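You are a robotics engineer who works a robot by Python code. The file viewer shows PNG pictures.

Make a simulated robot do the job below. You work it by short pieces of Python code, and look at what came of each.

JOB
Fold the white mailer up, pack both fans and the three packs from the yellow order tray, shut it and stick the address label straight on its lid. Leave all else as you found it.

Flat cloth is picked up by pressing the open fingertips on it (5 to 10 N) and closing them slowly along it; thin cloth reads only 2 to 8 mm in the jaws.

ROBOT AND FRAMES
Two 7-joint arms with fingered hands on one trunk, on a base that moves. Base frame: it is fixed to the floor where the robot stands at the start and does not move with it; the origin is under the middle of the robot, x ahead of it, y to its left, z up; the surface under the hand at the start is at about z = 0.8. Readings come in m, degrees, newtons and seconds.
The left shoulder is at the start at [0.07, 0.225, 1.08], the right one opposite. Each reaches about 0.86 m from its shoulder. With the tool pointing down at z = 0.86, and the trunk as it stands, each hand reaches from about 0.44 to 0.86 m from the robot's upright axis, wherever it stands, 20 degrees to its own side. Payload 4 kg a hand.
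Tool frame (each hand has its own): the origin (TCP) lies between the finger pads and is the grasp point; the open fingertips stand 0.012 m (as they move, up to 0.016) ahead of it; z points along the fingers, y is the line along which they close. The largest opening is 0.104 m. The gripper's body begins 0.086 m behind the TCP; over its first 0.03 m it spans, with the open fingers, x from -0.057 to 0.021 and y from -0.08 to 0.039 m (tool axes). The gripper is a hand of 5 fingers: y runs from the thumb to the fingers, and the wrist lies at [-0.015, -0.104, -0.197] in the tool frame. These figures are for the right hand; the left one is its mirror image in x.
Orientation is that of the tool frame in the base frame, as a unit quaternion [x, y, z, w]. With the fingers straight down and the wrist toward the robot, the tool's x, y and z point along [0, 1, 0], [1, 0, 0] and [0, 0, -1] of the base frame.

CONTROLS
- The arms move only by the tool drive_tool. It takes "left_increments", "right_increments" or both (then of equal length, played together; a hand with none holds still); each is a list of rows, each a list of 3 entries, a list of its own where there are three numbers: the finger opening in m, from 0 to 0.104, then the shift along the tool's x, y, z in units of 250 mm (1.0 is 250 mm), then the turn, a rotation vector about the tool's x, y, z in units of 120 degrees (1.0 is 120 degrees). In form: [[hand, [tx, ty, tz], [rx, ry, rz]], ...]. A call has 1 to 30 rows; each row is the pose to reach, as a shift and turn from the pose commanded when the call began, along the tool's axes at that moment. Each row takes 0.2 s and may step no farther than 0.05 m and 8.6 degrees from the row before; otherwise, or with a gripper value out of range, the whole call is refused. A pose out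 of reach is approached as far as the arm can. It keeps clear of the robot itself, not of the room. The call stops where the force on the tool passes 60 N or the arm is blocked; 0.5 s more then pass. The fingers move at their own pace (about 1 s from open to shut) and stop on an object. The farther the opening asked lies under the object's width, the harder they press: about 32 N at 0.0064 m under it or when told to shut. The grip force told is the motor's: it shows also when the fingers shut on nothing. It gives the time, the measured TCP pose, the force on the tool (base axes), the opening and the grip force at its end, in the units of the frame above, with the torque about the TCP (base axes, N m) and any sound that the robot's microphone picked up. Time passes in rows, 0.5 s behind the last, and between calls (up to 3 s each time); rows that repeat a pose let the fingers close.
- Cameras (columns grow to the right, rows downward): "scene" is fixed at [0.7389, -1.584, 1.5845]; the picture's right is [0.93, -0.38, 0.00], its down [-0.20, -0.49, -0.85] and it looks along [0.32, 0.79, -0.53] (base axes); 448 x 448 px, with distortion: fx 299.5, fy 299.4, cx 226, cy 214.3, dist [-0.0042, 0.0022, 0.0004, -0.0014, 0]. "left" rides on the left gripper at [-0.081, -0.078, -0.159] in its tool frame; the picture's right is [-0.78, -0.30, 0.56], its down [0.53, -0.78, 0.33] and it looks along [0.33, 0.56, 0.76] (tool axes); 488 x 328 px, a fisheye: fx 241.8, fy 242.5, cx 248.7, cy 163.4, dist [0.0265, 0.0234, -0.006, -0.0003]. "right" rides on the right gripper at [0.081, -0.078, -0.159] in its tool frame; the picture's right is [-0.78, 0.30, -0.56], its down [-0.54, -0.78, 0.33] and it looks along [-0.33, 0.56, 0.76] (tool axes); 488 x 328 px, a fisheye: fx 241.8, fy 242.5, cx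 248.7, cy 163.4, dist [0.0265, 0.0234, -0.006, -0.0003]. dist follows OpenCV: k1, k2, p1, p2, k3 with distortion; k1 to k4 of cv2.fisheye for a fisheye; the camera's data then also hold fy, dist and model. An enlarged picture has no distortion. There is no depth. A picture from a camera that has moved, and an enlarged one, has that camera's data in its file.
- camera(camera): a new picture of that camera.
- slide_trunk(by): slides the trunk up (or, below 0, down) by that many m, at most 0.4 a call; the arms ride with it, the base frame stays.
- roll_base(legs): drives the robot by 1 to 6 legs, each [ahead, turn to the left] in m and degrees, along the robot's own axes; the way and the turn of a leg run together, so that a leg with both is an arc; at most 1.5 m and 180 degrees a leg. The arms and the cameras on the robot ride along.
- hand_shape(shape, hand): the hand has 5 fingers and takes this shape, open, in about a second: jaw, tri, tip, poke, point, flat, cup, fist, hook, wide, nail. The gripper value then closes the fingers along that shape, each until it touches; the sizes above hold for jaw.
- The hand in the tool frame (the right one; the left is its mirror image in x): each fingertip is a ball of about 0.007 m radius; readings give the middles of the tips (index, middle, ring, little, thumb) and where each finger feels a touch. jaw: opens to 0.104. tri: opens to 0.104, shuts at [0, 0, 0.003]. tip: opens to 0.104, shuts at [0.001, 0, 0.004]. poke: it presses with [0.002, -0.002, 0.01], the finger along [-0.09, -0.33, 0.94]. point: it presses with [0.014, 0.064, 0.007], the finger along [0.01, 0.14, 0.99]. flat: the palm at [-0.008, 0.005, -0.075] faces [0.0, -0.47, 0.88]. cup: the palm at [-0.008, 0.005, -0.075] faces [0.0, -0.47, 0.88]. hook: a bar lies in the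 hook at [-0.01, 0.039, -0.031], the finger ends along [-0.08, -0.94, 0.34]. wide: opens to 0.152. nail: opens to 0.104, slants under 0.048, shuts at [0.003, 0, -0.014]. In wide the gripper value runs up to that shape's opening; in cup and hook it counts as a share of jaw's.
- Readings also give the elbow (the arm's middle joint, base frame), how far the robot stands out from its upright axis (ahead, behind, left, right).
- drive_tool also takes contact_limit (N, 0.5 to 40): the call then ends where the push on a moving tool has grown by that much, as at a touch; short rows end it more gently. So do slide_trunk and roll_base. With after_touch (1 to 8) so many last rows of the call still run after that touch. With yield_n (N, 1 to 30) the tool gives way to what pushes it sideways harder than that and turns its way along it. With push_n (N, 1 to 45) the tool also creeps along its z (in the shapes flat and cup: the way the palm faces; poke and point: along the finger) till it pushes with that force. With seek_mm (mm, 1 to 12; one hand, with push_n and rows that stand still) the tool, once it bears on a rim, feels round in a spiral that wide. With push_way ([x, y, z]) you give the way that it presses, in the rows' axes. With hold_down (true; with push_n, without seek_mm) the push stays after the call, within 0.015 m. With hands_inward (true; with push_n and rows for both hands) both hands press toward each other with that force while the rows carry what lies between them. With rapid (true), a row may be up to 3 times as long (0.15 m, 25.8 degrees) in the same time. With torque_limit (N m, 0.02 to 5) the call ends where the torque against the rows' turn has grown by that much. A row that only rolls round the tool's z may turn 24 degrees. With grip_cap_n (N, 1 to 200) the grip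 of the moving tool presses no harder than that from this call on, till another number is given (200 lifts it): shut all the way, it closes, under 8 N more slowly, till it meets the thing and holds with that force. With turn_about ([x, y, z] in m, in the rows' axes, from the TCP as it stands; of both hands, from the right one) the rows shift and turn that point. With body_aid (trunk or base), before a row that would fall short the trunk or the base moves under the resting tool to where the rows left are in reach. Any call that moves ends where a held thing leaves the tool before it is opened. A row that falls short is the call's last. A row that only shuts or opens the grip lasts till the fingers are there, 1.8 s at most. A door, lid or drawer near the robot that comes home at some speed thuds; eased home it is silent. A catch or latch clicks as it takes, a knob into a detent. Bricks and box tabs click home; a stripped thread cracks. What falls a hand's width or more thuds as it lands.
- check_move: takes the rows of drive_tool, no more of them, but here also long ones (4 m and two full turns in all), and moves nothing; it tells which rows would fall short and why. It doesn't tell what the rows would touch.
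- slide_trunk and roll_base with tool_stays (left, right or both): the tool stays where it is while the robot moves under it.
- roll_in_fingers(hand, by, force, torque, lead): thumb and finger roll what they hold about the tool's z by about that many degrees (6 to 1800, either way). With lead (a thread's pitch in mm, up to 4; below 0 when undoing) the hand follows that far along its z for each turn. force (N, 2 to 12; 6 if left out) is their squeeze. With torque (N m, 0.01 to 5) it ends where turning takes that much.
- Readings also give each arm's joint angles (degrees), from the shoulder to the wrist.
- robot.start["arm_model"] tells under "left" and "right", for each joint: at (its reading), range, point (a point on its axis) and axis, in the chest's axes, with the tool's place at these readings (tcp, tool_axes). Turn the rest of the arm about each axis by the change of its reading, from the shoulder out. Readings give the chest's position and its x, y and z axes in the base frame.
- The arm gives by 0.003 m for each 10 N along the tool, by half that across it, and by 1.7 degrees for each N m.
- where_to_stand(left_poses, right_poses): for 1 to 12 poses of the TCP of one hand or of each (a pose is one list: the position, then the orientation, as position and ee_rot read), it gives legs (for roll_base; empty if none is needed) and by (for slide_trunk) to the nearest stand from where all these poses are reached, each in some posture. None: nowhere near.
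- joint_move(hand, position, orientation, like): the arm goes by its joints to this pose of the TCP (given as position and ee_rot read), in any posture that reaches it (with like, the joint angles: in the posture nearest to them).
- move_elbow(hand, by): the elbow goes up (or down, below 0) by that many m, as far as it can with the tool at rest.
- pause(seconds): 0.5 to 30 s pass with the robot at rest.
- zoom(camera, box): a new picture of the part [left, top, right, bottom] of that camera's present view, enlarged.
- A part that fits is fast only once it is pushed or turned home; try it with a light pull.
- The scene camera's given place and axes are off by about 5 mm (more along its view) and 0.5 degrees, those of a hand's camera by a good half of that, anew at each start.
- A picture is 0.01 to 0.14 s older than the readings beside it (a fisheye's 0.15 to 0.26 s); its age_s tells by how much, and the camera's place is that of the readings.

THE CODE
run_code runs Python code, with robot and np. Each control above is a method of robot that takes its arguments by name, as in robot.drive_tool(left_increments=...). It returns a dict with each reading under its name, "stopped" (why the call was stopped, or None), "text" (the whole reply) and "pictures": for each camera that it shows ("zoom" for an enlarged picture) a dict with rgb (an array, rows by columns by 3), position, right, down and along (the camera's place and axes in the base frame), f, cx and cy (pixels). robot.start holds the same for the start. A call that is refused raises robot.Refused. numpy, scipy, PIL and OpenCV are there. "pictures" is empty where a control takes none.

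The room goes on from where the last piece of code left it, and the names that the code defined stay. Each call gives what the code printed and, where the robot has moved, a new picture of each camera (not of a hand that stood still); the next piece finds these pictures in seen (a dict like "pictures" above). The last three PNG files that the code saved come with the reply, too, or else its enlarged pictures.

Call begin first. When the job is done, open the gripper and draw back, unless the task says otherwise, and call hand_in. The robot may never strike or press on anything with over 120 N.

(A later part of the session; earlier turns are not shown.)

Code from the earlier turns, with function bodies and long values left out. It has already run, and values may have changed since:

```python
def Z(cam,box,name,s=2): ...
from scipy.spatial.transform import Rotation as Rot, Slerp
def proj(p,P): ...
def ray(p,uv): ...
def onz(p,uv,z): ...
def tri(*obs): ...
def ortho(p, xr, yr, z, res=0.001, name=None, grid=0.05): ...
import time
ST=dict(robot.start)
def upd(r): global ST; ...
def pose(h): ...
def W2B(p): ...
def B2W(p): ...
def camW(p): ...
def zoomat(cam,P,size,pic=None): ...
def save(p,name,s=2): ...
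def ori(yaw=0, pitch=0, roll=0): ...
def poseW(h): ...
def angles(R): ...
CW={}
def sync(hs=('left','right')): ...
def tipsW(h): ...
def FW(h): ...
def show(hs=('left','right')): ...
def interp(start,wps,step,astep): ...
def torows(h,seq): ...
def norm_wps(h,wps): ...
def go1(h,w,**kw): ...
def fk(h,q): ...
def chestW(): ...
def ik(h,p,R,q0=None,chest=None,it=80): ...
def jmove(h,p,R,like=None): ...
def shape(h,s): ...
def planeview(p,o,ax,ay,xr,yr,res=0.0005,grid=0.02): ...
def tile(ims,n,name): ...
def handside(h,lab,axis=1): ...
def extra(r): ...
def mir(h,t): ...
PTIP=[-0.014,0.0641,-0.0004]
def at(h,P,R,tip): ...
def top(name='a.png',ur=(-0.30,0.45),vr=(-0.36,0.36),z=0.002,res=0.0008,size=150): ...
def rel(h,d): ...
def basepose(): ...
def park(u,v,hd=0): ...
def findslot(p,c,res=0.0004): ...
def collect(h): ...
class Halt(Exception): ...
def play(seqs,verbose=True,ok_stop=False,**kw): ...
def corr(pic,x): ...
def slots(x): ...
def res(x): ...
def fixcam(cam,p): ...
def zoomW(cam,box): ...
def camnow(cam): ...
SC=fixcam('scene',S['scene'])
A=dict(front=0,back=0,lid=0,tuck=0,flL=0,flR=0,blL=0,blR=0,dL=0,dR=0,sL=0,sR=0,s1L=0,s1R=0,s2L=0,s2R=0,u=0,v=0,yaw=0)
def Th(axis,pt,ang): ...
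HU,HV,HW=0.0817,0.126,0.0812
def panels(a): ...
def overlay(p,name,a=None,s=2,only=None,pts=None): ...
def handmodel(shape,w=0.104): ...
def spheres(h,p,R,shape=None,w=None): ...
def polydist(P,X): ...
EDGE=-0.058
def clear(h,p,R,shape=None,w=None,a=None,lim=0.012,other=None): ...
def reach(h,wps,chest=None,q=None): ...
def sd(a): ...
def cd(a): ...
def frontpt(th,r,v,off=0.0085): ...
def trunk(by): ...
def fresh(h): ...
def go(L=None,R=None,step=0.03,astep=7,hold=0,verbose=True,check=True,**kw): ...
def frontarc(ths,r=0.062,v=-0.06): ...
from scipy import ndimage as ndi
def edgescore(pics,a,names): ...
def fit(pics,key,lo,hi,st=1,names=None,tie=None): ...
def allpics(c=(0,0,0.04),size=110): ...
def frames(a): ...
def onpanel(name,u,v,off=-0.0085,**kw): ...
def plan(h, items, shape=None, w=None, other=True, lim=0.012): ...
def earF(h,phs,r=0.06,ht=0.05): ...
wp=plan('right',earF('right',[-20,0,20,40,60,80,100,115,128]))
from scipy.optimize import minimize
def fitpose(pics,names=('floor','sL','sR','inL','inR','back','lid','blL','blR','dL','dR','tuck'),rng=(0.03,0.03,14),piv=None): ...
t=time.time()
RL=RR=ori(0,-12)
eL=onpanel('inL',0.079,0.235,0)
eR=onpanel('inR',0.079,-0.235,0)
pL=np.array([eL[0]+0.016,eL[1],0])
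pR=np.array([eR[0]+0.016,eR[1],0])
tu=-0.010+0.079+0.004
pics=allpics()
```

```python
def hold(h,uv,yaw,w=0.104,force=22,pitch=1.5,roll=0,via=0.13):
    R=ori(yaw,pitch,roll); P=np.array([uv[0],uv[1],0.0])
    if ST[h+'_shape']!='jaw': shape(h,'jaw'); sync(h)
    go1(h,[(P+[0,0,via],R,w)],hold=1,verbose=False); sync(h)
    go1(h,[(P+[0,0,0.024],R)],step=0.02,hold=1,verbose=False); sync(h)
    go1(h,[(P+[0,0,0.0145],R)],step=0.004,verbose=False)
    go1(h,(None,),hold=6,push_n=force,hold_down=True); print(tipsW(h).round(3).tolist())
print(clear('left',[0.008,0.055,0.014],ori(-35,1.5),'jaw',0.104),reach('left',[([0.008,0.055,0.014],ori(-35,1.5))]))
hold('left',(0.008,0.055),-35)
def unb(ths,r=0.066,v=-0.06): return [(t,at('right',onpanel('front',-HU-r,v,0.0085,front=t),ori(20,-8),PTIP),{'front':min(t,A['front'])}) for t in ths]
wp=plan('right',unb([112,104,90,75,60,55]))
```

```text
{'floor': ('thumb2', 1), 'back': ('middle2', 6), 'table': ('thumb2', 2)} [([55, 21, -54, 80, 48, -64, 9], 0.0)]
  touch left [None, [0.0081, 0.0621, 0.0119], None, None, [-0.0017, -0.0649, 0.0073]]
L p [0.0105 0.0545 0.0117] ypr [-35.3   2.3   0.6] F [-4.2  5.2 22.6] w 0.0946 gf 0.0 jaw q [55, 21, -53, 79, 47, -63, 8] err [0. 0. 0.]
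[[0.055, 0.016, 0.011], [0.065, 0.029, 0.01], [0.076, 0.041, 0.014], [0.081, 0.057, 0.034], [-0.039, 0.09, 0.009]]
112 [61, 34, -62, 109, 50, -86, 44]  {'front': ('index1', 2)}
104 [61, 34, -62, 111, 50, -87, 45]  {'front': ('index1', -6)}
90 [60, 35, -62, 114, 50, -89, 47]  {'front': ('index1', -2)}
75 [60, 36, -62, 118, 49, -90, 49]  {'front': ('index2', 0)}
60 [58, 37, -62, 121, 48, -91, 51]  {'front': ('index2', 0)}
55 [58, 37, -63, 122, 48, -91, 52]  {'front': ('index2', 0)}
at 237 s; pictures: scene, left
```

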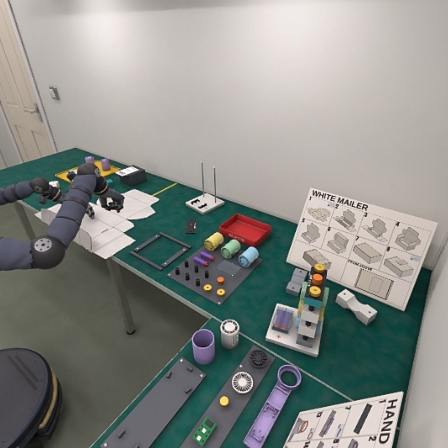

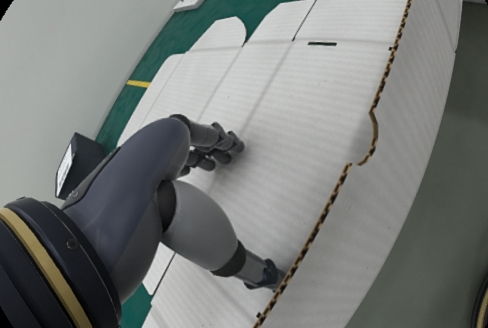

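```python
s=unb([117])[0][1]
go(R=[(s[0]+[0,0,0.05],s[1])],hold=1); sync('right')
go(R=[s],step=0.01,hold=1); fresh('right')
go(R=[x[1] for x in unb([104,90,75,62])],step=0.008,hold=4); print(tipsW('right')[0].round(4))
pics=allpics(); fit(pics,'front',40,90,1,names=['front','flL','flR'])
go(R=[x[1] for x in unb([75,90,104,115])],step=0.01,hold=2)
pics=allpics(); fit(pics,'front',70,115,1,names=['front','flL','flR']); overlay(pics[1],'a.png'); overlay(pics[2],'b.png')
```

```text
R p [-0.111  -0.0913  0.114 ] ypr [20.  -8.  -0.4] F [-0.2 -0.6 -0.8] w 0.0959 gf 0.0 point q [66, 33, -60, 109, 54, -91, 43] err [-1.  -0.6 -0.3]
R p [-0.1095 -0.0889  0.0652] ypr [20.1 -8.   0. ] F [ 0.7 -0.3  0.1] w 0.0959 gf 0.1 point q [61, 33, -62, 108, 49, -86, 43] err [0.5 1.8 0.9]
  touch right [[0.0166, 0.0584, 0.0029], None, None, None, None]
R p [-0.1695 -0.0912  0.071 ] ypr [20.  -8.  -0.1] F [ 1.  -0.5  0.1] w 0.0 gf 0.1 point q [58, 37, -62, 121, 48, -91, 51] err [ 1.6 -0.8 -0.6]
[-0.1153 -0.057   0.0624]
front [(64.0, 1307), (56.0, 1011), (74.0, 811)] med 754
R p [-0.1115 -0.0908  0.0653] ypr [20.1 -8.   0. ] F [-0.  -0.4  0.5] w 0.0 gf 0.0 point q [61, 34, -62, 108, 50, -86, 43] err [ 0.5 -0.1 -0.2]
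front [(77.0, 1467), (85.0, 920), (83.0, 915)] med 706
at 254 s; pictures: scene, right, left, a.png, b.png
```

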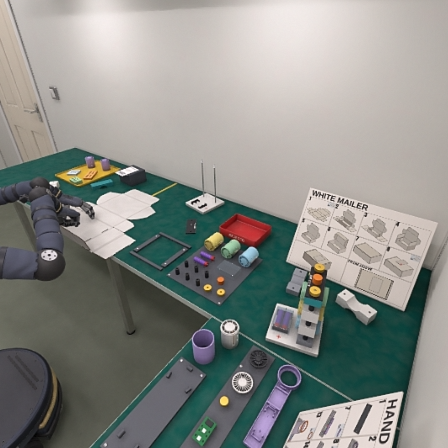

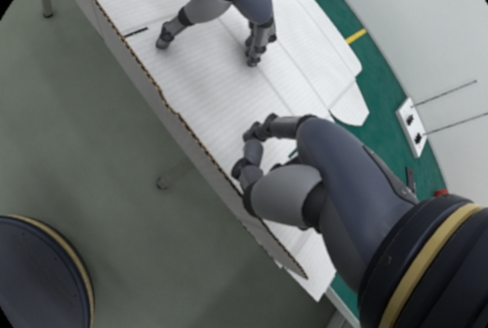

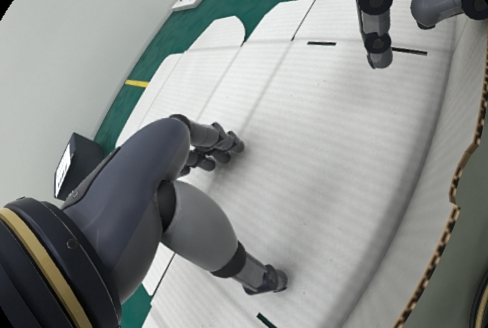

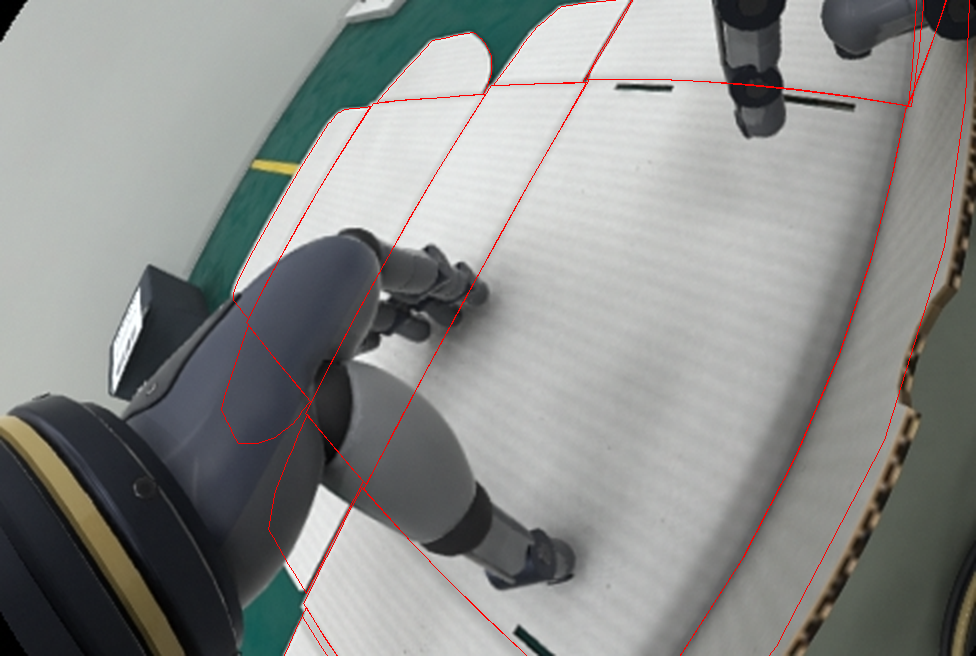

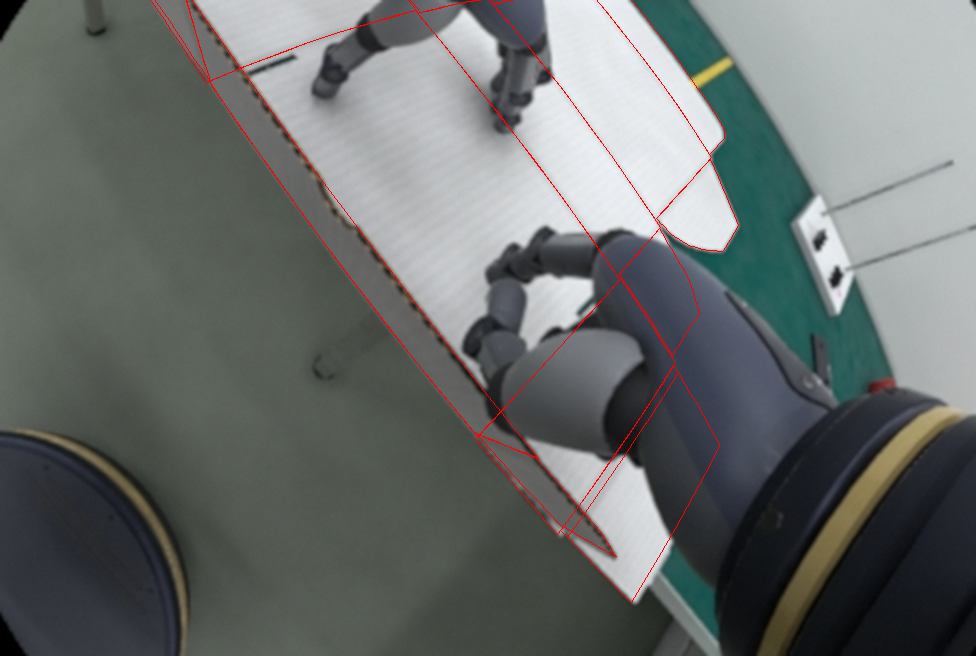

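```python
print(clear('left',*poseW('left'),a=dict(A,front=124)))
def frontarc(ths,r=0.064,v=-0.05): return [at('right',onpanel('front',-HU-r,v,front=t),ori(25,np.interp(t,[0,60,90,130],[42,30,22,15])),PTIP) for t in ths]
go(R=[rel('right',[0,0,0.05]),at('right',[-0.15,-0.06,0.115],ori(25,5),PTIP),frontarc([55])[0]],hold=1); sync('right')
go(R=frontarc([65,80,90,100,110,118,122]),step=0.008,hold=4); print(tipsW('right')[0].round(4))
pics=allpics(); fit(pics,'front',110,140,1)
go(R=frontarc([110,95,80,65,55]),step=0.01,hold=2)
pics=allpics(); fit(pics,'front',70,110,1); overlay(pics[0],'a.png')
```

```text
{'floor': ('thumb2', -1), 'front': ('thumb0', 4), 'back': ('middle2', 4), 'table': ('thumb2', 1)}
R p [-0.1797 -0.081   0.0142] ypr [25.1 31.2  0. ] F [ 0.7 -1.  -0.1] w 0.0 gf 0.1 point q [27, 49, -65, 131, -14, -52, 66] err [ 0.3  0.4 -0.8]
  touch right [[0.0098, 0.0695, 0.0047], None, None, None, None]
R p [-0.1159 -0.0863  0.0424] ypr [25.3 16.6  0.2] F [-3.3  0.6  0.8] w 0.0961 gf 0.1 point q [48, 45, -65, 122, 23, -60, 51] err [-0.3 -1.9  1.3]
[-0.068  -0.049   0.0599]
front [(123.0, 1947), (120.0, 1776), (138.0, 891)] med 1170
R p [-0.1801 -0.0819  0.0173] ypr [25.1 31.1  0.4] F [ 0.8 -0.1 -0.3] w 0.0961 gf 0.0 point q [26, 49, -64, 132, -13, -52, 66] err [-0.1 -0.5  2.3]
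front [(93.0, 1484), (91.0, 1469), (85.0, 1047)] med 930
at 270 s; pictures: scene, right, a.png
```

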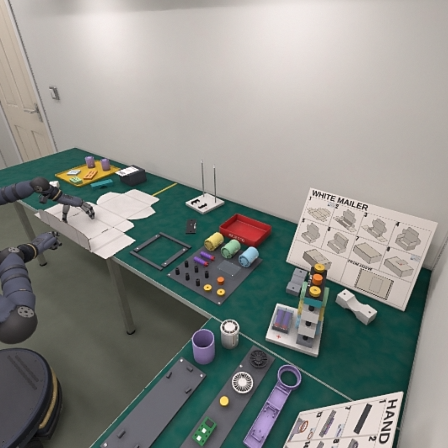

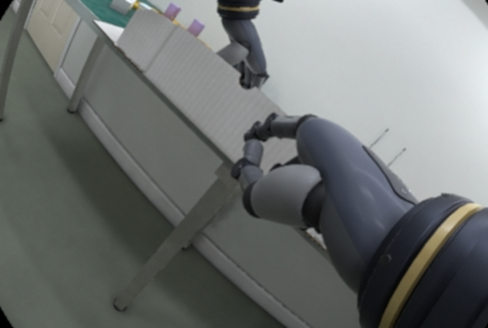

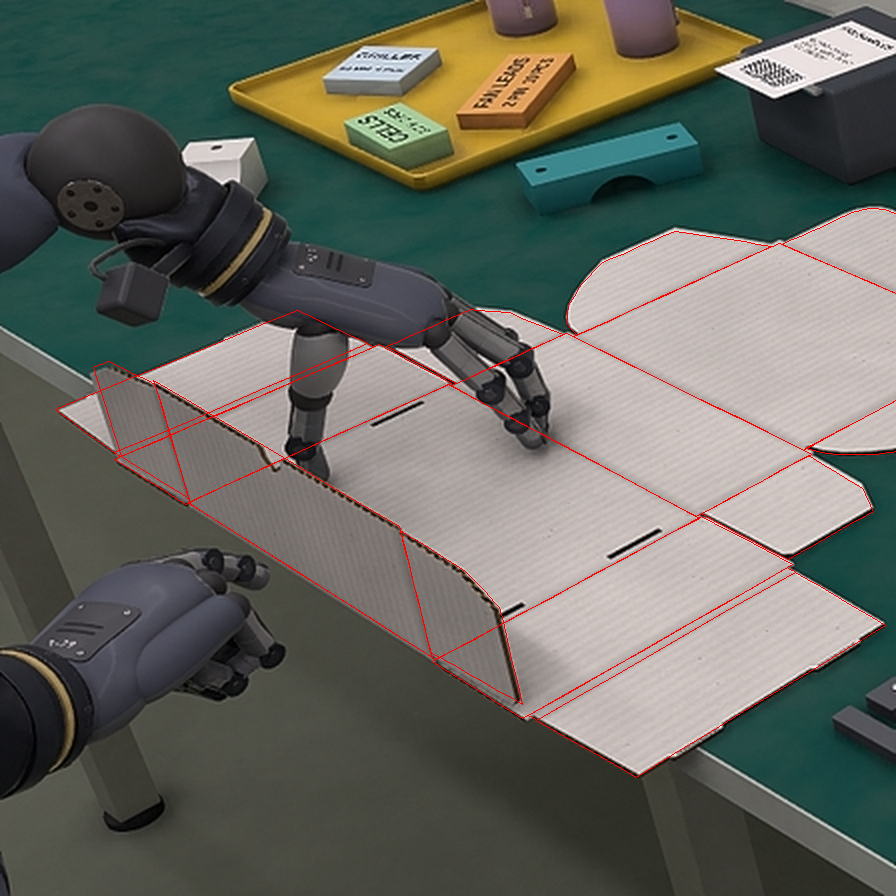

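```python
A['front']=92; A['flR']=0
def earF(h,phs,r=0.064,ht=0.017):
    s=1 if h=='left' else -1; n='fl'+h[0].upper(); out=[]
    for ph in phs:
        R=ori(-s*np.interp(ph,[0,45,90,130],[10,35,60,76]),np.interp(ph,[0,130],[6,6]))
        out.append((ph,at(h,onpanel(n,-HU-ht,s*(.123+r),off=-0.009,front=91,**{n:ph}),R,PTIP),{n:max(ph,0),'front':91}))
    return out
wp=plan('right',earF('right',[-18,0,20,40,60,80,100,115,128]))
go(R=[at('right',[-0.14,-0.12,0.04],ori(15,15),PTIP),wp[0]],hold=1); sync('right')
go(R=wp[:3],step=0.006,hold=3); go(R=wp[3],step=0.006,hold=3); print(tipsW('right')[0].round(4))
pics=allpics(); A['flR']=40; fit(pics,'front',80,120,1,names=['front','flL']); fit(pics,'flR',0,70); overlay(pics[0],'a.png'); overlay(pics[2],'b.png')
```

```text
-18 [38, 61, -60, 132, 26, -69, 61]  {}
0 [40, 60, -60, 129, 28, -67, 58]  {'flR': ('index2', 2), 'sR': ('index2', 11)}
20 [44, 63, -61, 121, 40, -54, 41]  {'flR': ('index2', 2), 'sR': ('index2', 8)}
40 [49, 61, -64, 111, 56, -46, 20]  {'flR': ('index2', 2), 'sR': ('index2', 8), 'table': ('index2', 10)}
60 [54, 57, -66, 101, 73, -44, -4]  {'flR': ('index2', 2), 'sR': ('index2', 8), 'table': ('index2', 9)}
80 [58, 52, -66, 91, 88, -48, -25]  {'flR': ('index2', 2), 'sR': ('index2', 8), 'table': ('index2', 9)}
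100 [60, 46, -66, 83, 95, -53, -40]  {'floor': ('index2', 8), 'flR': ('index2', 2), 'sR': ('index2', 8), 'table': ('index2', 9)}
115 [61, 42, -65, 78, 98, -57, -47]  {'floor': ('index2', 8), 'flR': ('index2', 2), 'table': ('index2', 9)}
128 [61, 39, -65, 75, 100, -60, -52]  {'floor': ('index2', 8), 'flR': ('index2', 2), 'table': ('index2', 9)}
R p [-0.1815 -0.2032  0.0115] ypr [10.   5.9  0.4] F [-0.5 -0.  -0.2] w 0.0961 gf 0.0 point q [37, 62, -58, 132, 26, -68, 60] err [ 0.  -1.6  0.3]
  touch right [[0.0096, 0.0696, 0.0047], None, None, None, None]
R p [-0.1332 -0.2186  0.0098] ypr [21.2  6.2 -0.4] F [-1.1 -0.   0.3] w 0.0 gf 0.0 point q [43, 63, -60, 121, 40, -54, 41] err [ 0.7 -0.7 -0.7]
  touch right [[0.0115, 0.0691, 0.0051], None, None, None, None]
R p [-0.1051 -0.2199  0.0101] ypr [32.1  6.2 -0.3] F [-1.5 -0.6  0.3] w 0.0 gf 0.0 point q [48, 61, -62, 111, 55, -46, 20] err [-0.1 -0.4 -0. ]
[-0.0599 -0.1759  0.0167]
front [(90.0, 766), (92.0, 752), (85.0, 581)] med 410
flR [(41.0, 274), (37.0, 248), (55.0, 168)] med 161
at 281 s; pictures: scene, right, a.png, b.png
```

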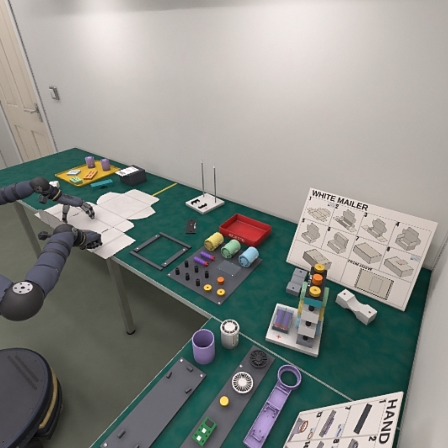

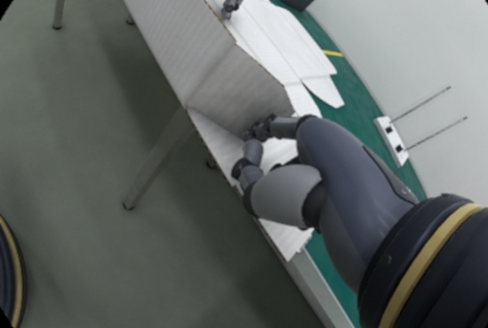

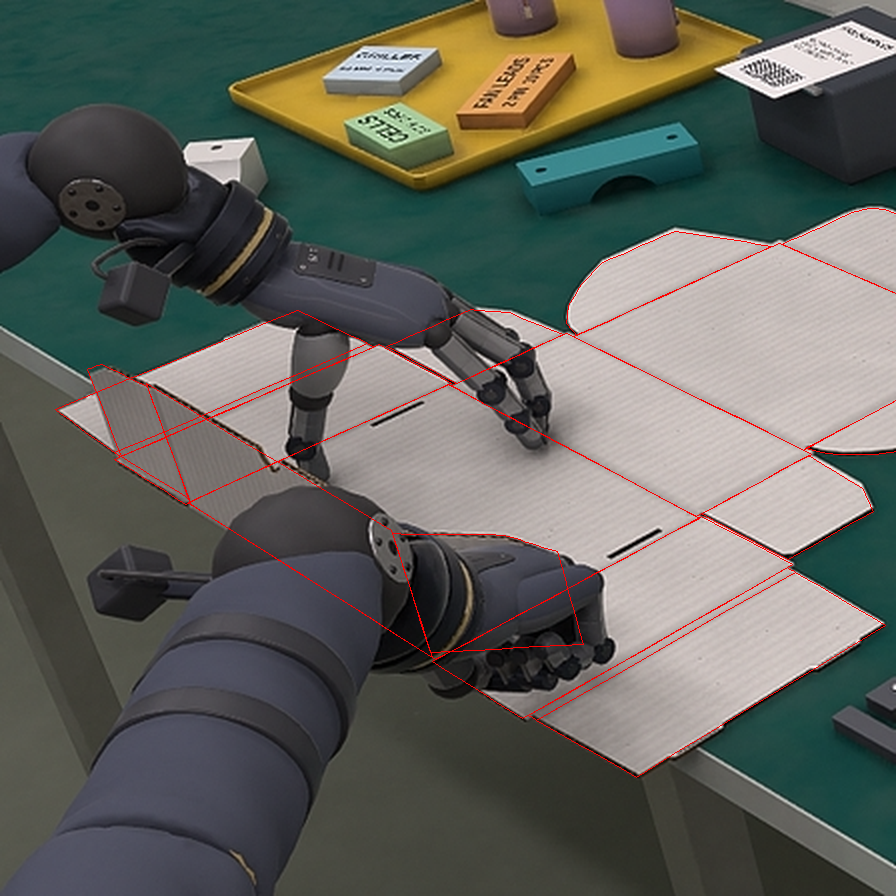

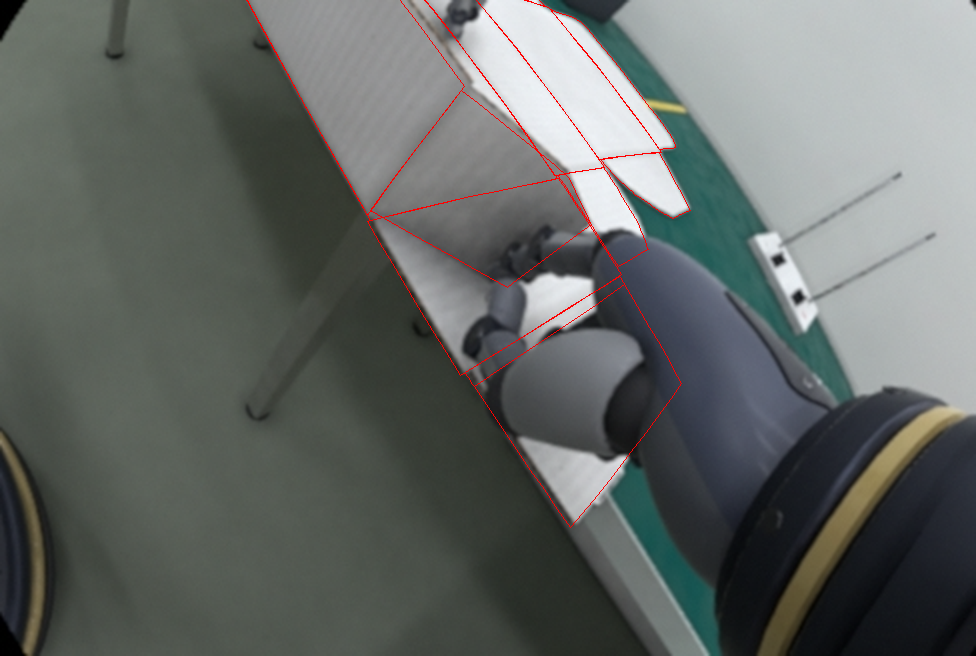

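```python
A['front']=91
wp=[x[1] for x in earF('right',[40,55,70,85,100,113,126])]
go(R=wp,step=0.007,hold=5); print(tipsW('right')[0].round(4))
pics=allpics(); fit(pics,'flR',100,150)
go(R=[x[1] for x in earF('right',[113,100,85,70,55])],step=0.012,hold=1)
go(R=[rel('right',[0,-0.03,0.03]),([-0.08,-0.26,0.12],ori(25,-10))],hold=2); sync('right')
pics=allpics(); fit(pics,'flR',60,120); fit(pics,'front',80,110,1); overlay(pics[0],'a.png'); overlay(pics[2],'b.png')
```

```text
touch right [[0.0187, 0.0685, 0.006], None, None, None, None]
R p [-0.0375 -0.1538  0.0099] ypr [74.1  5.9 -0.4] F [ 0.8 -1.   0.2] w 0.0 gf 0.1 point q [60, 39, -63, 76, 98, -61, -51] err [ 1.7 -0.1  0.2]
[-0.0329 -0.0913  0.0161]
flR [(135.0, 185), (138.0, 183), (126.0, 167)] med 153
R p [-0.0843 -0.2151  0.0108] ypr [40.4  6.2 -0.3] F [-0.4  0.8  0. ] w 0.096 gf 0.1 point q [54, 58, -66, 104, 68, -44, 3] err [ 0.6 -0.1  0.9]
R p [-0.081  -0.2602  0.1221] ypr [ 24.6 -10.   -0.1] F [0.2 0.3 0.2] w 0.096 gf 0.1 point q [71, 55, -63, 101, 74, -77, 17] err [-1.  -0.2  2.1]
flR [(92.0, 450), (105.0, 273), (82.0, 265)] med 242
front [(88.0, 1194), (86.0, 1150), (104.0, 652)] med 815
at 297 s; pictures: scene, right, a.png, b.png
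```

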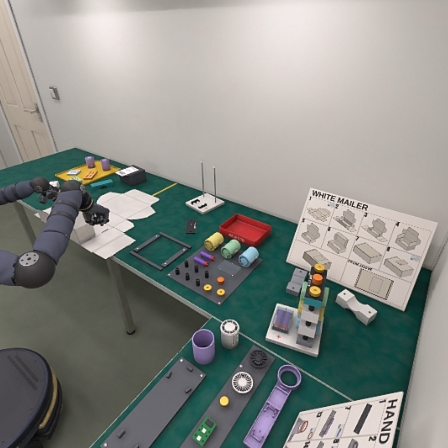

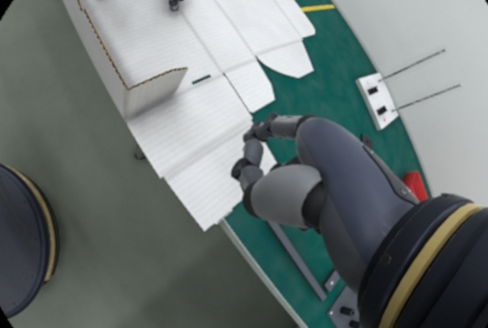

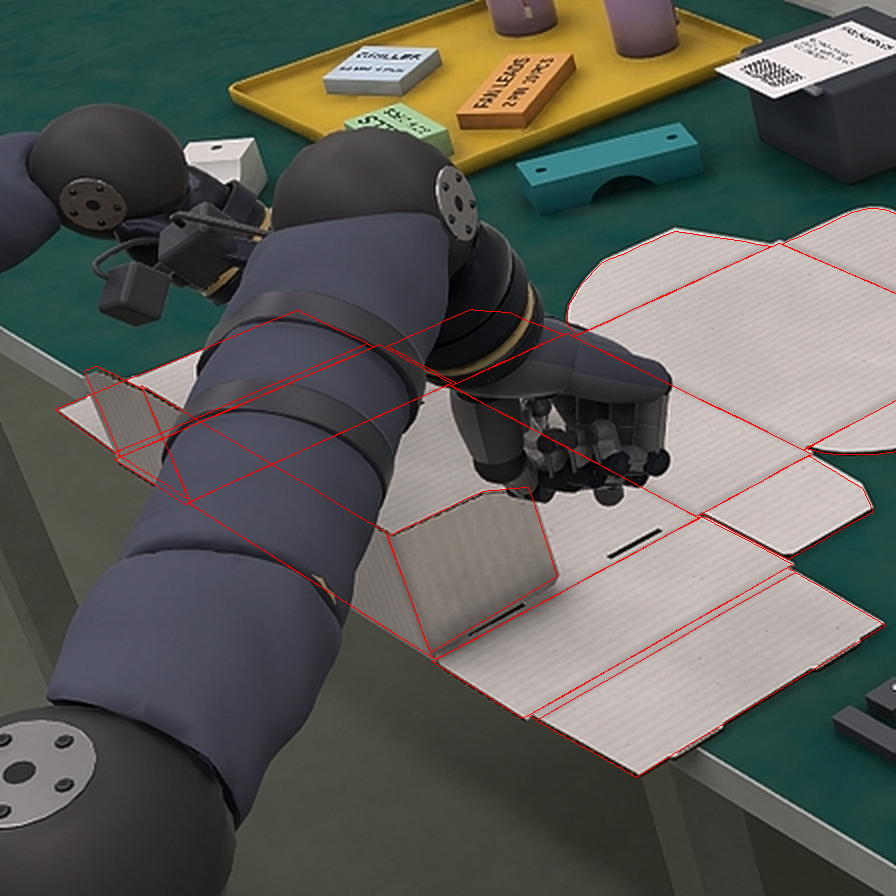

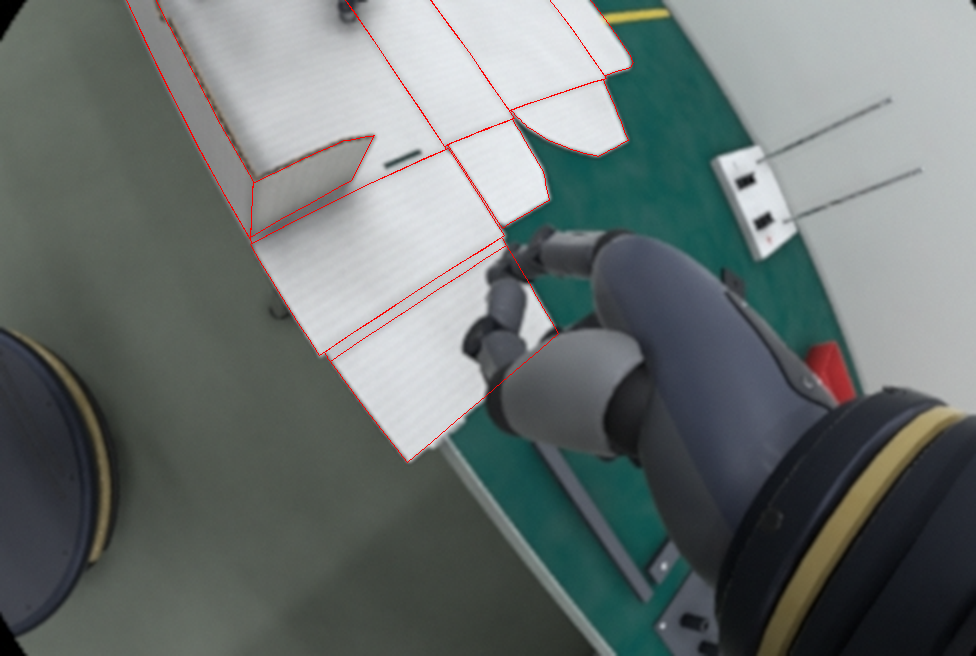

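```python
A['front']=87; A['flR']=92
def shake(h,th,psi=0,gam=0):
    s=1 if h=='right' else -1
    z=np.array([0,s,0.]); y=np.array([sd(th),0,-cd(th)]); R=Rot.from_matrix(np.array([np.cross(y,z),y,z]).T)
    return Rot.from_euler('z',-s*psi,degrees=True)*Rot.from_euler('x',-s*gam,degrees=True)*R
def chestat(u,v,hd,z): return np.array([u,v,z-0.8]),Rot.from_euler('z',hd,degrees=True)
def jawidx(w): return [-0.006,0.007+w/2,0.0035]
def lidarc(ths,w=0.07,r=0.175,v=-0.135):
    out=[]
    for t in ths:
        R=shake('right',np.interp(t,[20,60,90,135],[40,62,85,110]),np.interp(t,[20,90],[12,0]),np.interp(t,[20,60],[8,0]))
        out.append((t,at('right',onpanel('dR',HU+r,v,back=t),R,jawidx(w)),{'back':t}))
    return out
THUMB=[0.0003,-0.0587,0.002]
def tilted(pr,ang):
    Rt=Rot.from_euler('y',-ang,degrees=True); c=np.array([EDGE,0,0]); return (c+Rt.apply(pr[0]-c),Rt*pr[1])
LT=at('left',[-0.078,0.06,0.010],ori(-20,1.5),THUMB)
Lposes=[LT,tilted(LT,20),([0.0,0.04,0.013],ori(-45,1.5)),([0.0,0.255,0.013],ori(0,1.5))]
Rposes=[x[1] for x in lidarc([20,40,60,90,110,135])]
for b in[(-0.637,0,0,1.123),(-0.55,0,0,1.15),(-0.55,-0.05,10,1.15),(-0.55,-0.12,20,1.15),(-0.5,-0.12,20,1.2)]:
    ch=chestat(*b); print(b); print('  L',reach('left',Lposes,ch)); print('  R',reach('right',Rposes,ch,q=[60,40,-60,80,60,-60,0]))
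```

```text
(-0.637, 0, 0, 1.123)
  L [([51, 20, -55, 90, 32, -73, 33], 0.0), ([43, 25, -58, 103, 8, -65, 43], 0.0), ([61, 23, -63, 78, 60, -59, 2], 0.0), ([53, 45, -56, 92, 40, -66, 42], 0.0)]
  R [([70, 9, -41, 17, 92, -52, 60], 0.042), ([73, 11, -34, 14, 98, -55, 43], 0.0), ([57, 23, -32, 50, 99, -50, 49], 0.0), ([39, 29, -21, 75, 107, -45, 28], 0.0), ([25, 29, -14, 86, 112, -43, 13], 0.0), ([12, 22, -5, 90, 120, -50, -13], 0.0)]
(-0.55, 0, 0, 1.15)
  L [([42, 26, -57, 108, 24, -78, 42], 0.0), ([34, 29, -62, 118, -2, -71, 49], 0.0), ([53, 31, -65, 99, 50, -60, 15], 0.0), ([41, 54, -54, 110, 34, -67, 52], 0.0)]
  R [([55, 22, -39, 48, 85, -51, 75], 0.0), ([49, 28, -35, 64, 88, -48, 70], 0.0), ([40, 33, -29, 79, 94, -44, 62], 0.0), ([22, 35, -17, 95, 106, -40, 32], 0.0), ([8, 32, -9, 103, 113, -39, 12], 0.0), ([-5, 21, 1, 102, 121, -50, -17], 0.0)]
(-0.55, -0.05, 10, 1.15)
  L [([45, 21, -59, 102, 29, -74, 33], 0.0), ([36, 26, -62, 113, 4, -63, 41], 0.0), ([57, 25, -68, 91, 57, -57, 4], 0.0), ([49, 45, -59, 100, 39, -63, 41], 0.0)]
  R [([47, 34, -38, 65, 80, -46, 90], 0.0), ([40, 40, -33, 78, 84, -41, 83], 0.0), ([31, 45, -28, 90, 90, -34, 73], 0.0), ([11, 45, -13, 105, 106, -27, 37], 0.0), ([-4, 36, -3, 112, 113, -29, 13], 0.0), ([-15, 19, 7, 110, 121, -44, -19], 0.0)]
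(-0.55, -0.12, 20, 1.15)
  L [([48, 18, -60, 95, 36, -68, 22], 0.0), ([38, 24, -60, 107, 14, -54, 28], 0.0), ([60, 19, -70, 80, 68, -56, -11], 0.0), ([56, 37, -63, 85, 47, -57, 26], 0.0)]
  R [([39, 43, -35, 76, 72, -41, 106], 0.0), ([33, 49, -32, 88, 74, -34, 101], 0.0), ([25, 55, -28, 100, 76, -23, 95], 0.0), ([10, 65, -29, 113, 72, 2, 82], 0.0), ([-6, 61, -21, 119, 65, 11, 72], 0.0), ([-13, 59, -29, 117, 50, 30, 64], 0.0)]
(-0.5, -0.12, 20, 1.2)
  L [([39, 23, -62, 102, 30, -65, 25], 0.0), ([28, 28, -61, 111, 5, -50, 31], 0.0), ([55, 25, -75, 89, 62, -50, -6], 0.0), ([49, 43, -65, 93, 42, -52, 31], 0.0)]
  R [([28, 45, -34, 84, 67, -35, 110], 0.0), ([22, 51, -31, 95, 67, -27, 106], 0.0), ([13, 56, -28, 106, 65, -15, 103], 0.0), ([-6, 58, -20, 116, 49, 4, 94], 0.0), ([-19, 52, -16, 120, 40, 14, 84], 0.0), ([-25, 47, -22, 113, 28, 32, 74], 0.0)]
at 297 s; pictures: none, as the robot has not moved
```

```python
go(L=[rel('left',[0,0,0.02]),([-0.05,0.10,0.14],ori(-20,0))],R=[([-0.05,-0.30,0.2],ori(30,0))],hold=1)
shape('right','jaw')
r=upd(robot.roll_base(legs=[[0.087,0]])); extra(r); trunk(0.025); print(basepose())
pr0=lidarc([20])[0][1]; print(pr0[0],angles(pr0[1]))
go(R=[([0.10,-0.30,0.2],pr0[1],0.07)],hold=2); sync()
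pics=allpics(); fitpose(pics,rng=(0.004,0.004,1))
overlay(pics[0],'a.png')
```

```text
L p [-0.0482  0.0998  0.1261] ypr [-19.8  -1.   -0.1] F [-0.1 -0.9  0.3] w 0.0973 gf 0.0 jaw q [59, 29, -48, 101, 46, -88, 31] err [  1.8  -0.2 -13.9]
R p [-0.049  -0.2994  0.1988] ypr [30.1 -0.  -0.4] F [-0.1  0.8  0.4] w 0.096 gf 0.1 point q [76, 59, -57, 95, 82, -74, 2] err [ 1.   0.6 -1.2]
chest z 1.1452
(np.float64(-0.5517889306793242), np.float64(-0.0027853879636329172), np.float64(0.29999999999999716))
[ 0.20695997 -0.12498284  0.0811948 ] [-95.3 -79.6  39.5]
R p [ 0.0996 -0.3021  0.2016] ypr [-95.9 -80.2  39.5] F [ 0.  -0.5  0.2] w 0.0696 gf 0.0 jaw q [56, 60, -48, 78, 111, -56, 80] err [-0.4 -2.1  1.6]
[(-9927, array([-0.0116,  0.0075, -0.384 ])), (-9926, array([-0.0115,  0.0076, -0.3563])), (-9894, array([-0.0112,  0.0076, -0.4894]))]
at 313 s; pictures: scene, right, left, a.png
```

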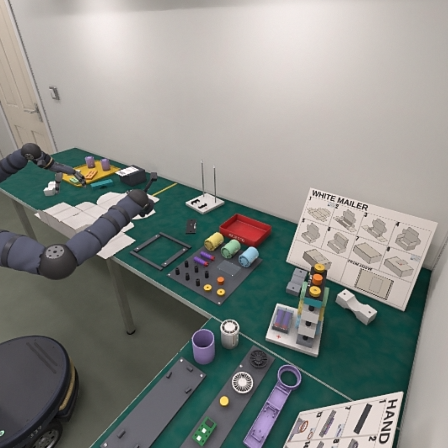

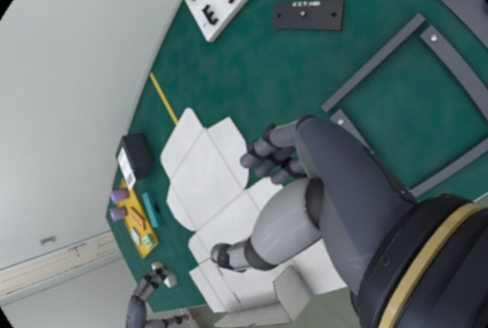

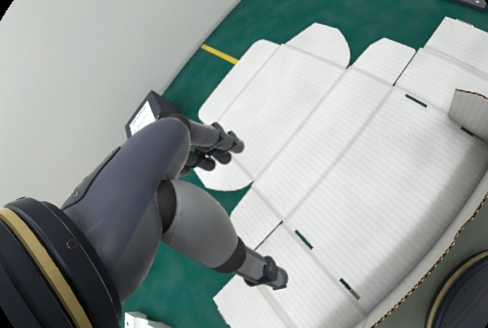

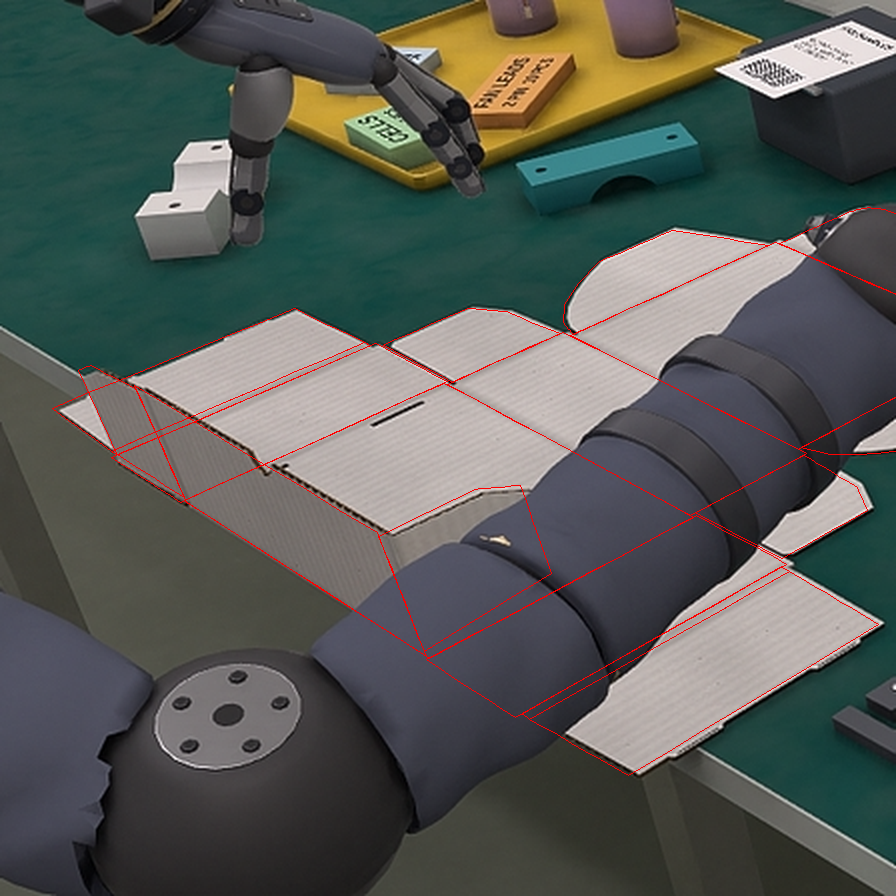

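```python
A.update(u=-0.011,v=0.006,yaw=-0.3)
LT=at('left',[-0.0785,0.06,0.012],ori(-15,2),THUMB); print(clear('left',*LT,'jaw',0.104))
go(L=[(LT[0]+[0.008,0,0.115],LT[1])],hold=1,verbose=False); sync()
go(L=[(LT[0]+[0.008,0,0.04],LT[1]),(LT[0]+[0.002,0,0.012],LT[1])],step=0.015,hold=1); sync('left')
go(L=[(LT[0]+[0,0,0.002],LT[1])],step=0.004,hold=1); print(tipsW('left').round(4))
base=CW['left']
go(L=[tilted((base[0]+[0,0,-0.005],base[1]),t) for t in(4,8,12)],step=0.002,astep=2,hold=3); print(tipsW('left').round(4))
save(zoomat('scene',[0.1,0,0.03],150,SC),'a.png')
```

```text
{'floor': ('thumb2', 2), 'front': ('thumb2', 4), 'table': ('middle2', 7)}
L p [-0.0213  0.046   0.0296] ypr [-14.8   1.8   0.2] F [-0.1 -0.4  0.4] w 0.0959 gf 0.1 jaw q [44, 26, -58, 110, 24, -82, 48] err [-1.3  1.5  1.6]
L p [-0.0224  0.0455  0.0187] ypr [-14.9   2.2  -0.1] F [-0.3  0.2  0.1] w 0.0959 gf 0.1 jaw q [44, 26, -60, 109, 23, -80, 49] err [-0.5  1.   0.7]
[[ 0.0327  0.025   0.0185]
 [ 0.0375  0.041   0.0169]
 [ 0.0431  0.056   0.0203]
 [ 0.0434  0.0724  0.0402]
 [-0.0788  0.0607  0.015 ]]
  touch left [None, None, None, None, [-0.003, -0.0659, 0.0069]]
L p [-0.0268  0.0429  0.0224] ypr [-14.9  13.    2.9] F [-1.3  1.3  5.1] w 0.0932 gf 0.1 jaw q [39, 29, -62, 115, 8, -76, 53] err [-1.3 -1.7  2.1]
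[[ 0.0272  0.0221  0.0328]
 [ 0.0323  0.038   0.0322]
 [ 0.0371  0.0531  0.0367]
 [ 0.0337  0.0695  0.0564]
 [-0.0829  0.0591  0.0067]]
at 323 s; pictures: scene, left, a.png
```

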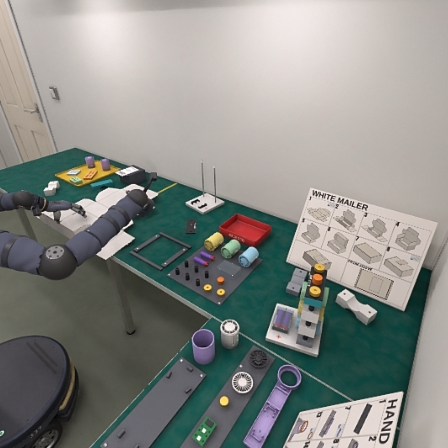

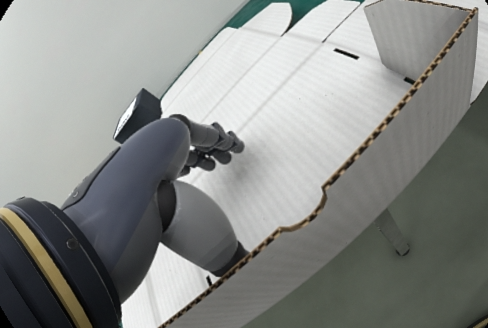

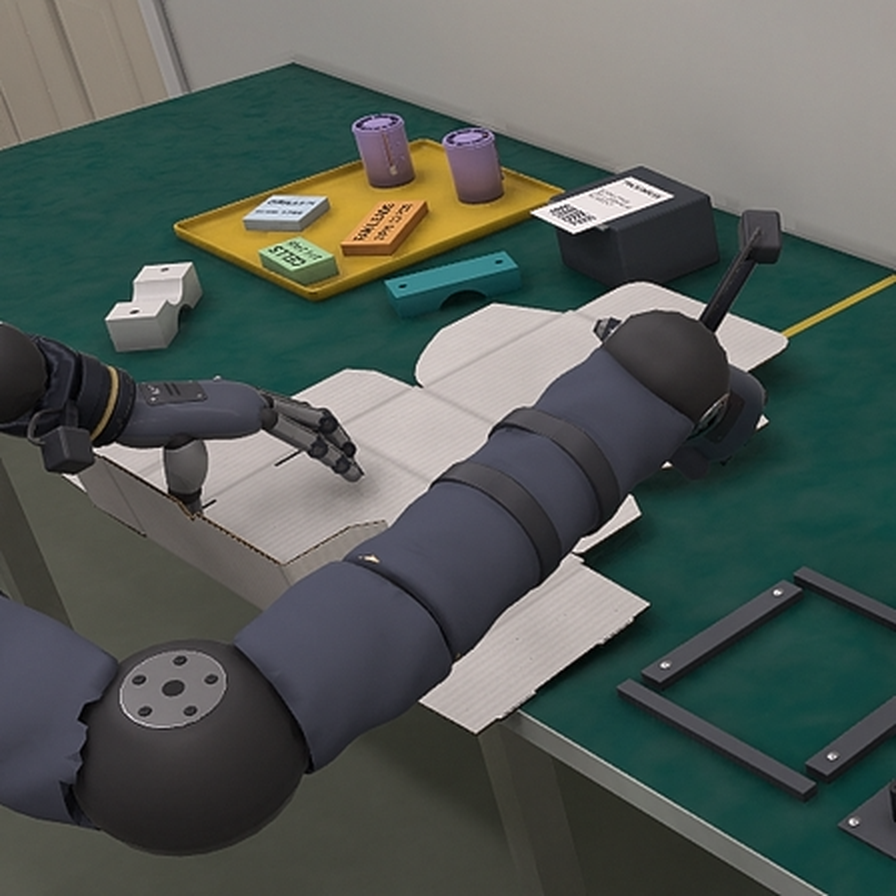

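```python
A['tilt']=0
_panels0=panels
def panels(a):
    P=_panels0(a)
    if a.get('tilt',0):
        Rt=Rot.from_euler('y',-a['tilt'],degrees=True); c=np.array([EDGE,0,0]); P={k:c+Rt.apply(v-c) for k,v in P.items()}
    return P
go(L=[tilted((base[0]+[0,0,-0.0075],base[1]),t) for t in(15,18,22)],step=0.002,astep=2,hold=3); print(tipsW('left').round(4))
pics=allpics((0.1,0,0.03),150)
fit(pics,'tilt',5,30,1,names=['floor','sR','inR','sL','inL']); fit(pics,'back',-25,5,1,names=['back','blL','blR']); fit(pics,'lid',-15,5,1,names=['lid','dL','dR','tuck'])
overlay(pics[0],'a.png'); overlay(pics[2],'b.png'); print(panels(A)['dR'].round(3))
```

```text
touch left [None, None, None, None, [-0.0047, -0.0643, 0.0075]]
L p [-0.0301  0.0431  0.026 ] ypr [-14.4  22.9   5.1] F [-3.5  0.9  3.4] w 0.0915 gf 0.0 jaw q [35, 30, -64, 118, -7, -72, 57] err [-1.5 -1.4  2.7]
[[ 0.0212  0.0223  0.0459]
 [ 0.0264  0.0382  0.0461]
 [ 0.0304  0.0533  0.0513]
 [ 0.0236  0.0698  0.0699]
 [-0.0812  0.0583  0.0024]]
tilt [(20.0, 2620), (9.0, 1964)] med 2044
back [(1.0, 1675), (-1.0, 1673), (-24.0, 1023)] med 1071
lid [(-4.0, 3809), (4.0, 1888)] med 1902
[[ 0.14  -0.11   0.074]
 [ 0.145 -0.13   0.076]
 [ 0.159 -0.149  0.08 ]
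 [ 0.181 -0.168  0.087]
 [ 0.204 -0.183  0.094]
 [ 0.261 -0.184  0.111]
 [ 0.285 -0.111  0.119]]
at 329 s; pictures: scene, left, a.png, b.png
```

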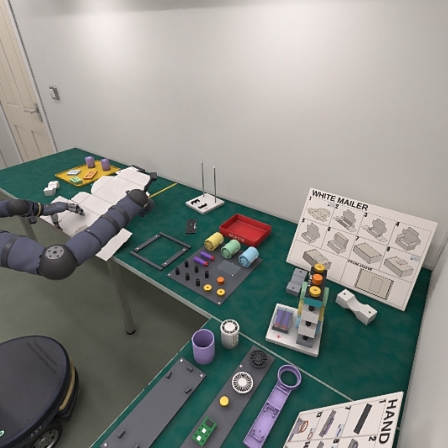

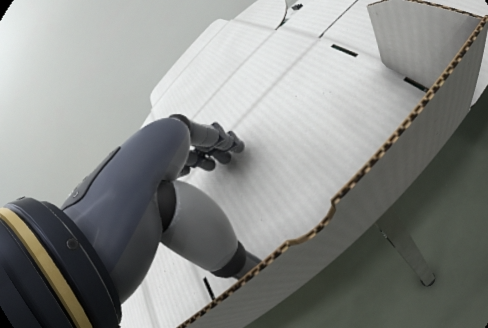

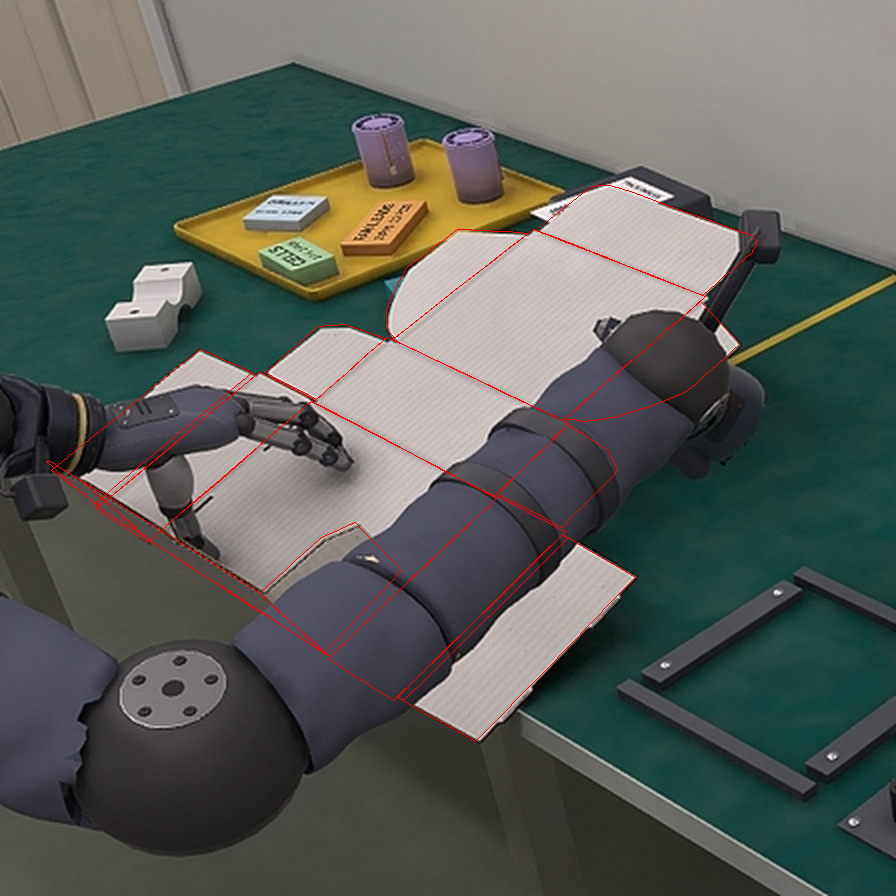

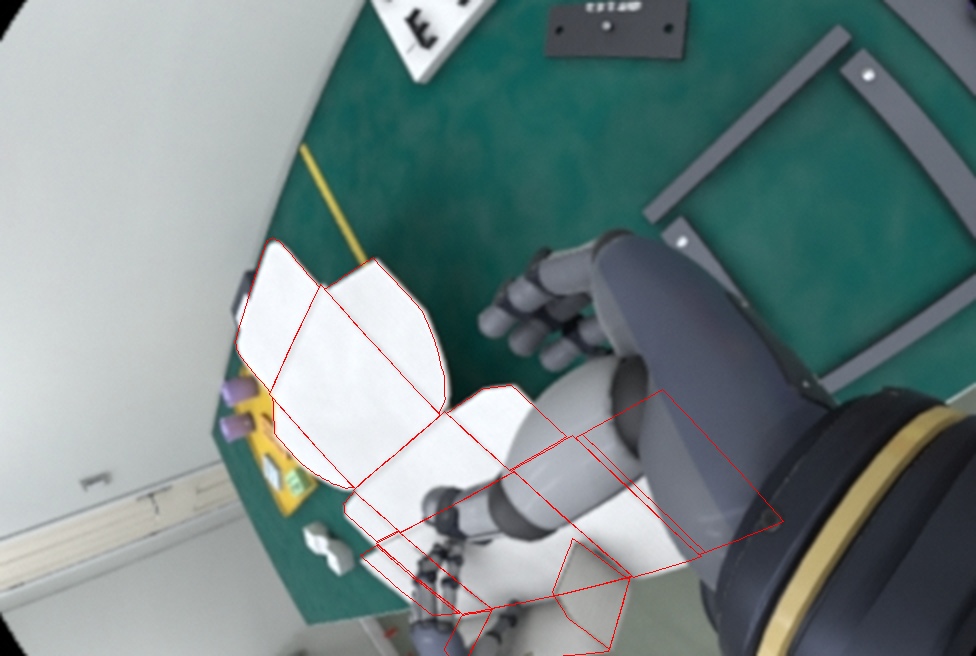

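```python
A.update(back=-1,lid=-1)
def lidarc(ths,w=0.07,r=0.155,v=-0.128):
    out=[]
    for t in ths:
        R=shake('right',np.interp(t,[20,60,90,135],[40,62,85,110]),np.interp(t,[20,90],[10,0]),np.interp(t,[20,60],[6,0]))
        out.append((t,at('right',onpanel('dR',HU+r,v,back=t,lid=0,dR=0),R,jawidx(w)),{'back':t,'lid':0,'tilt':0}))
    return out
p0,Rr=lidarc([28])[0][1]; print(p0)
its=[('out',(p0+[0,-0.13,0.03],Rr),{}),('low',(p0+[0,-0.10,0],Rr),{}),('mid',(p0+[0,-0.04,0],Rr),{}),('in',(p0,Rr),{})]
wp=plan('right',its,lim=0.02); plan('right',lidarc([28,45,60,75,90]),other=None)
```

```text
[ 0.1773985  -0.11929104  0.09207526]
out [58, 39, -48, 49, 112, -55, 58]  {}
low [56, 36, -49, 50, 111, -51, 58]  {}
mid [55, 34, -52, 56, 107, -45, 66]  {'dR': ('index1', 11)}
in [56, 31, -55, 59, 103, -41, 72]  {'blR': ('palm', 2), 'dR': ('index0', 0)}
28 [56, 31, -54, 59, 102, -41, 72]  {'lid': ('index2', 8), 'dR': ('index1', -9)}
45 [51, 36, -50, 70, 104, -37, 66]  {'lid': ('index2', 8), 'dR': ('index1', -8)}
60 [44, 40, -45, 80, 108, -33, 58]  {'lid': ('middle2', 7), 'dR': ('index0', -9)}
75 [35, 42, -38, 88, 112, -30, 43]  {'lid': ('middle2', 7), 'dR': ('index0', -10)}
90 [24, 41, -28, 94, 118, -31, 23]  {'lid': ('middle2', 7), 'dR': ('index0', -9)}
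at 329 s; pictures: none, as the robot has not moved
```

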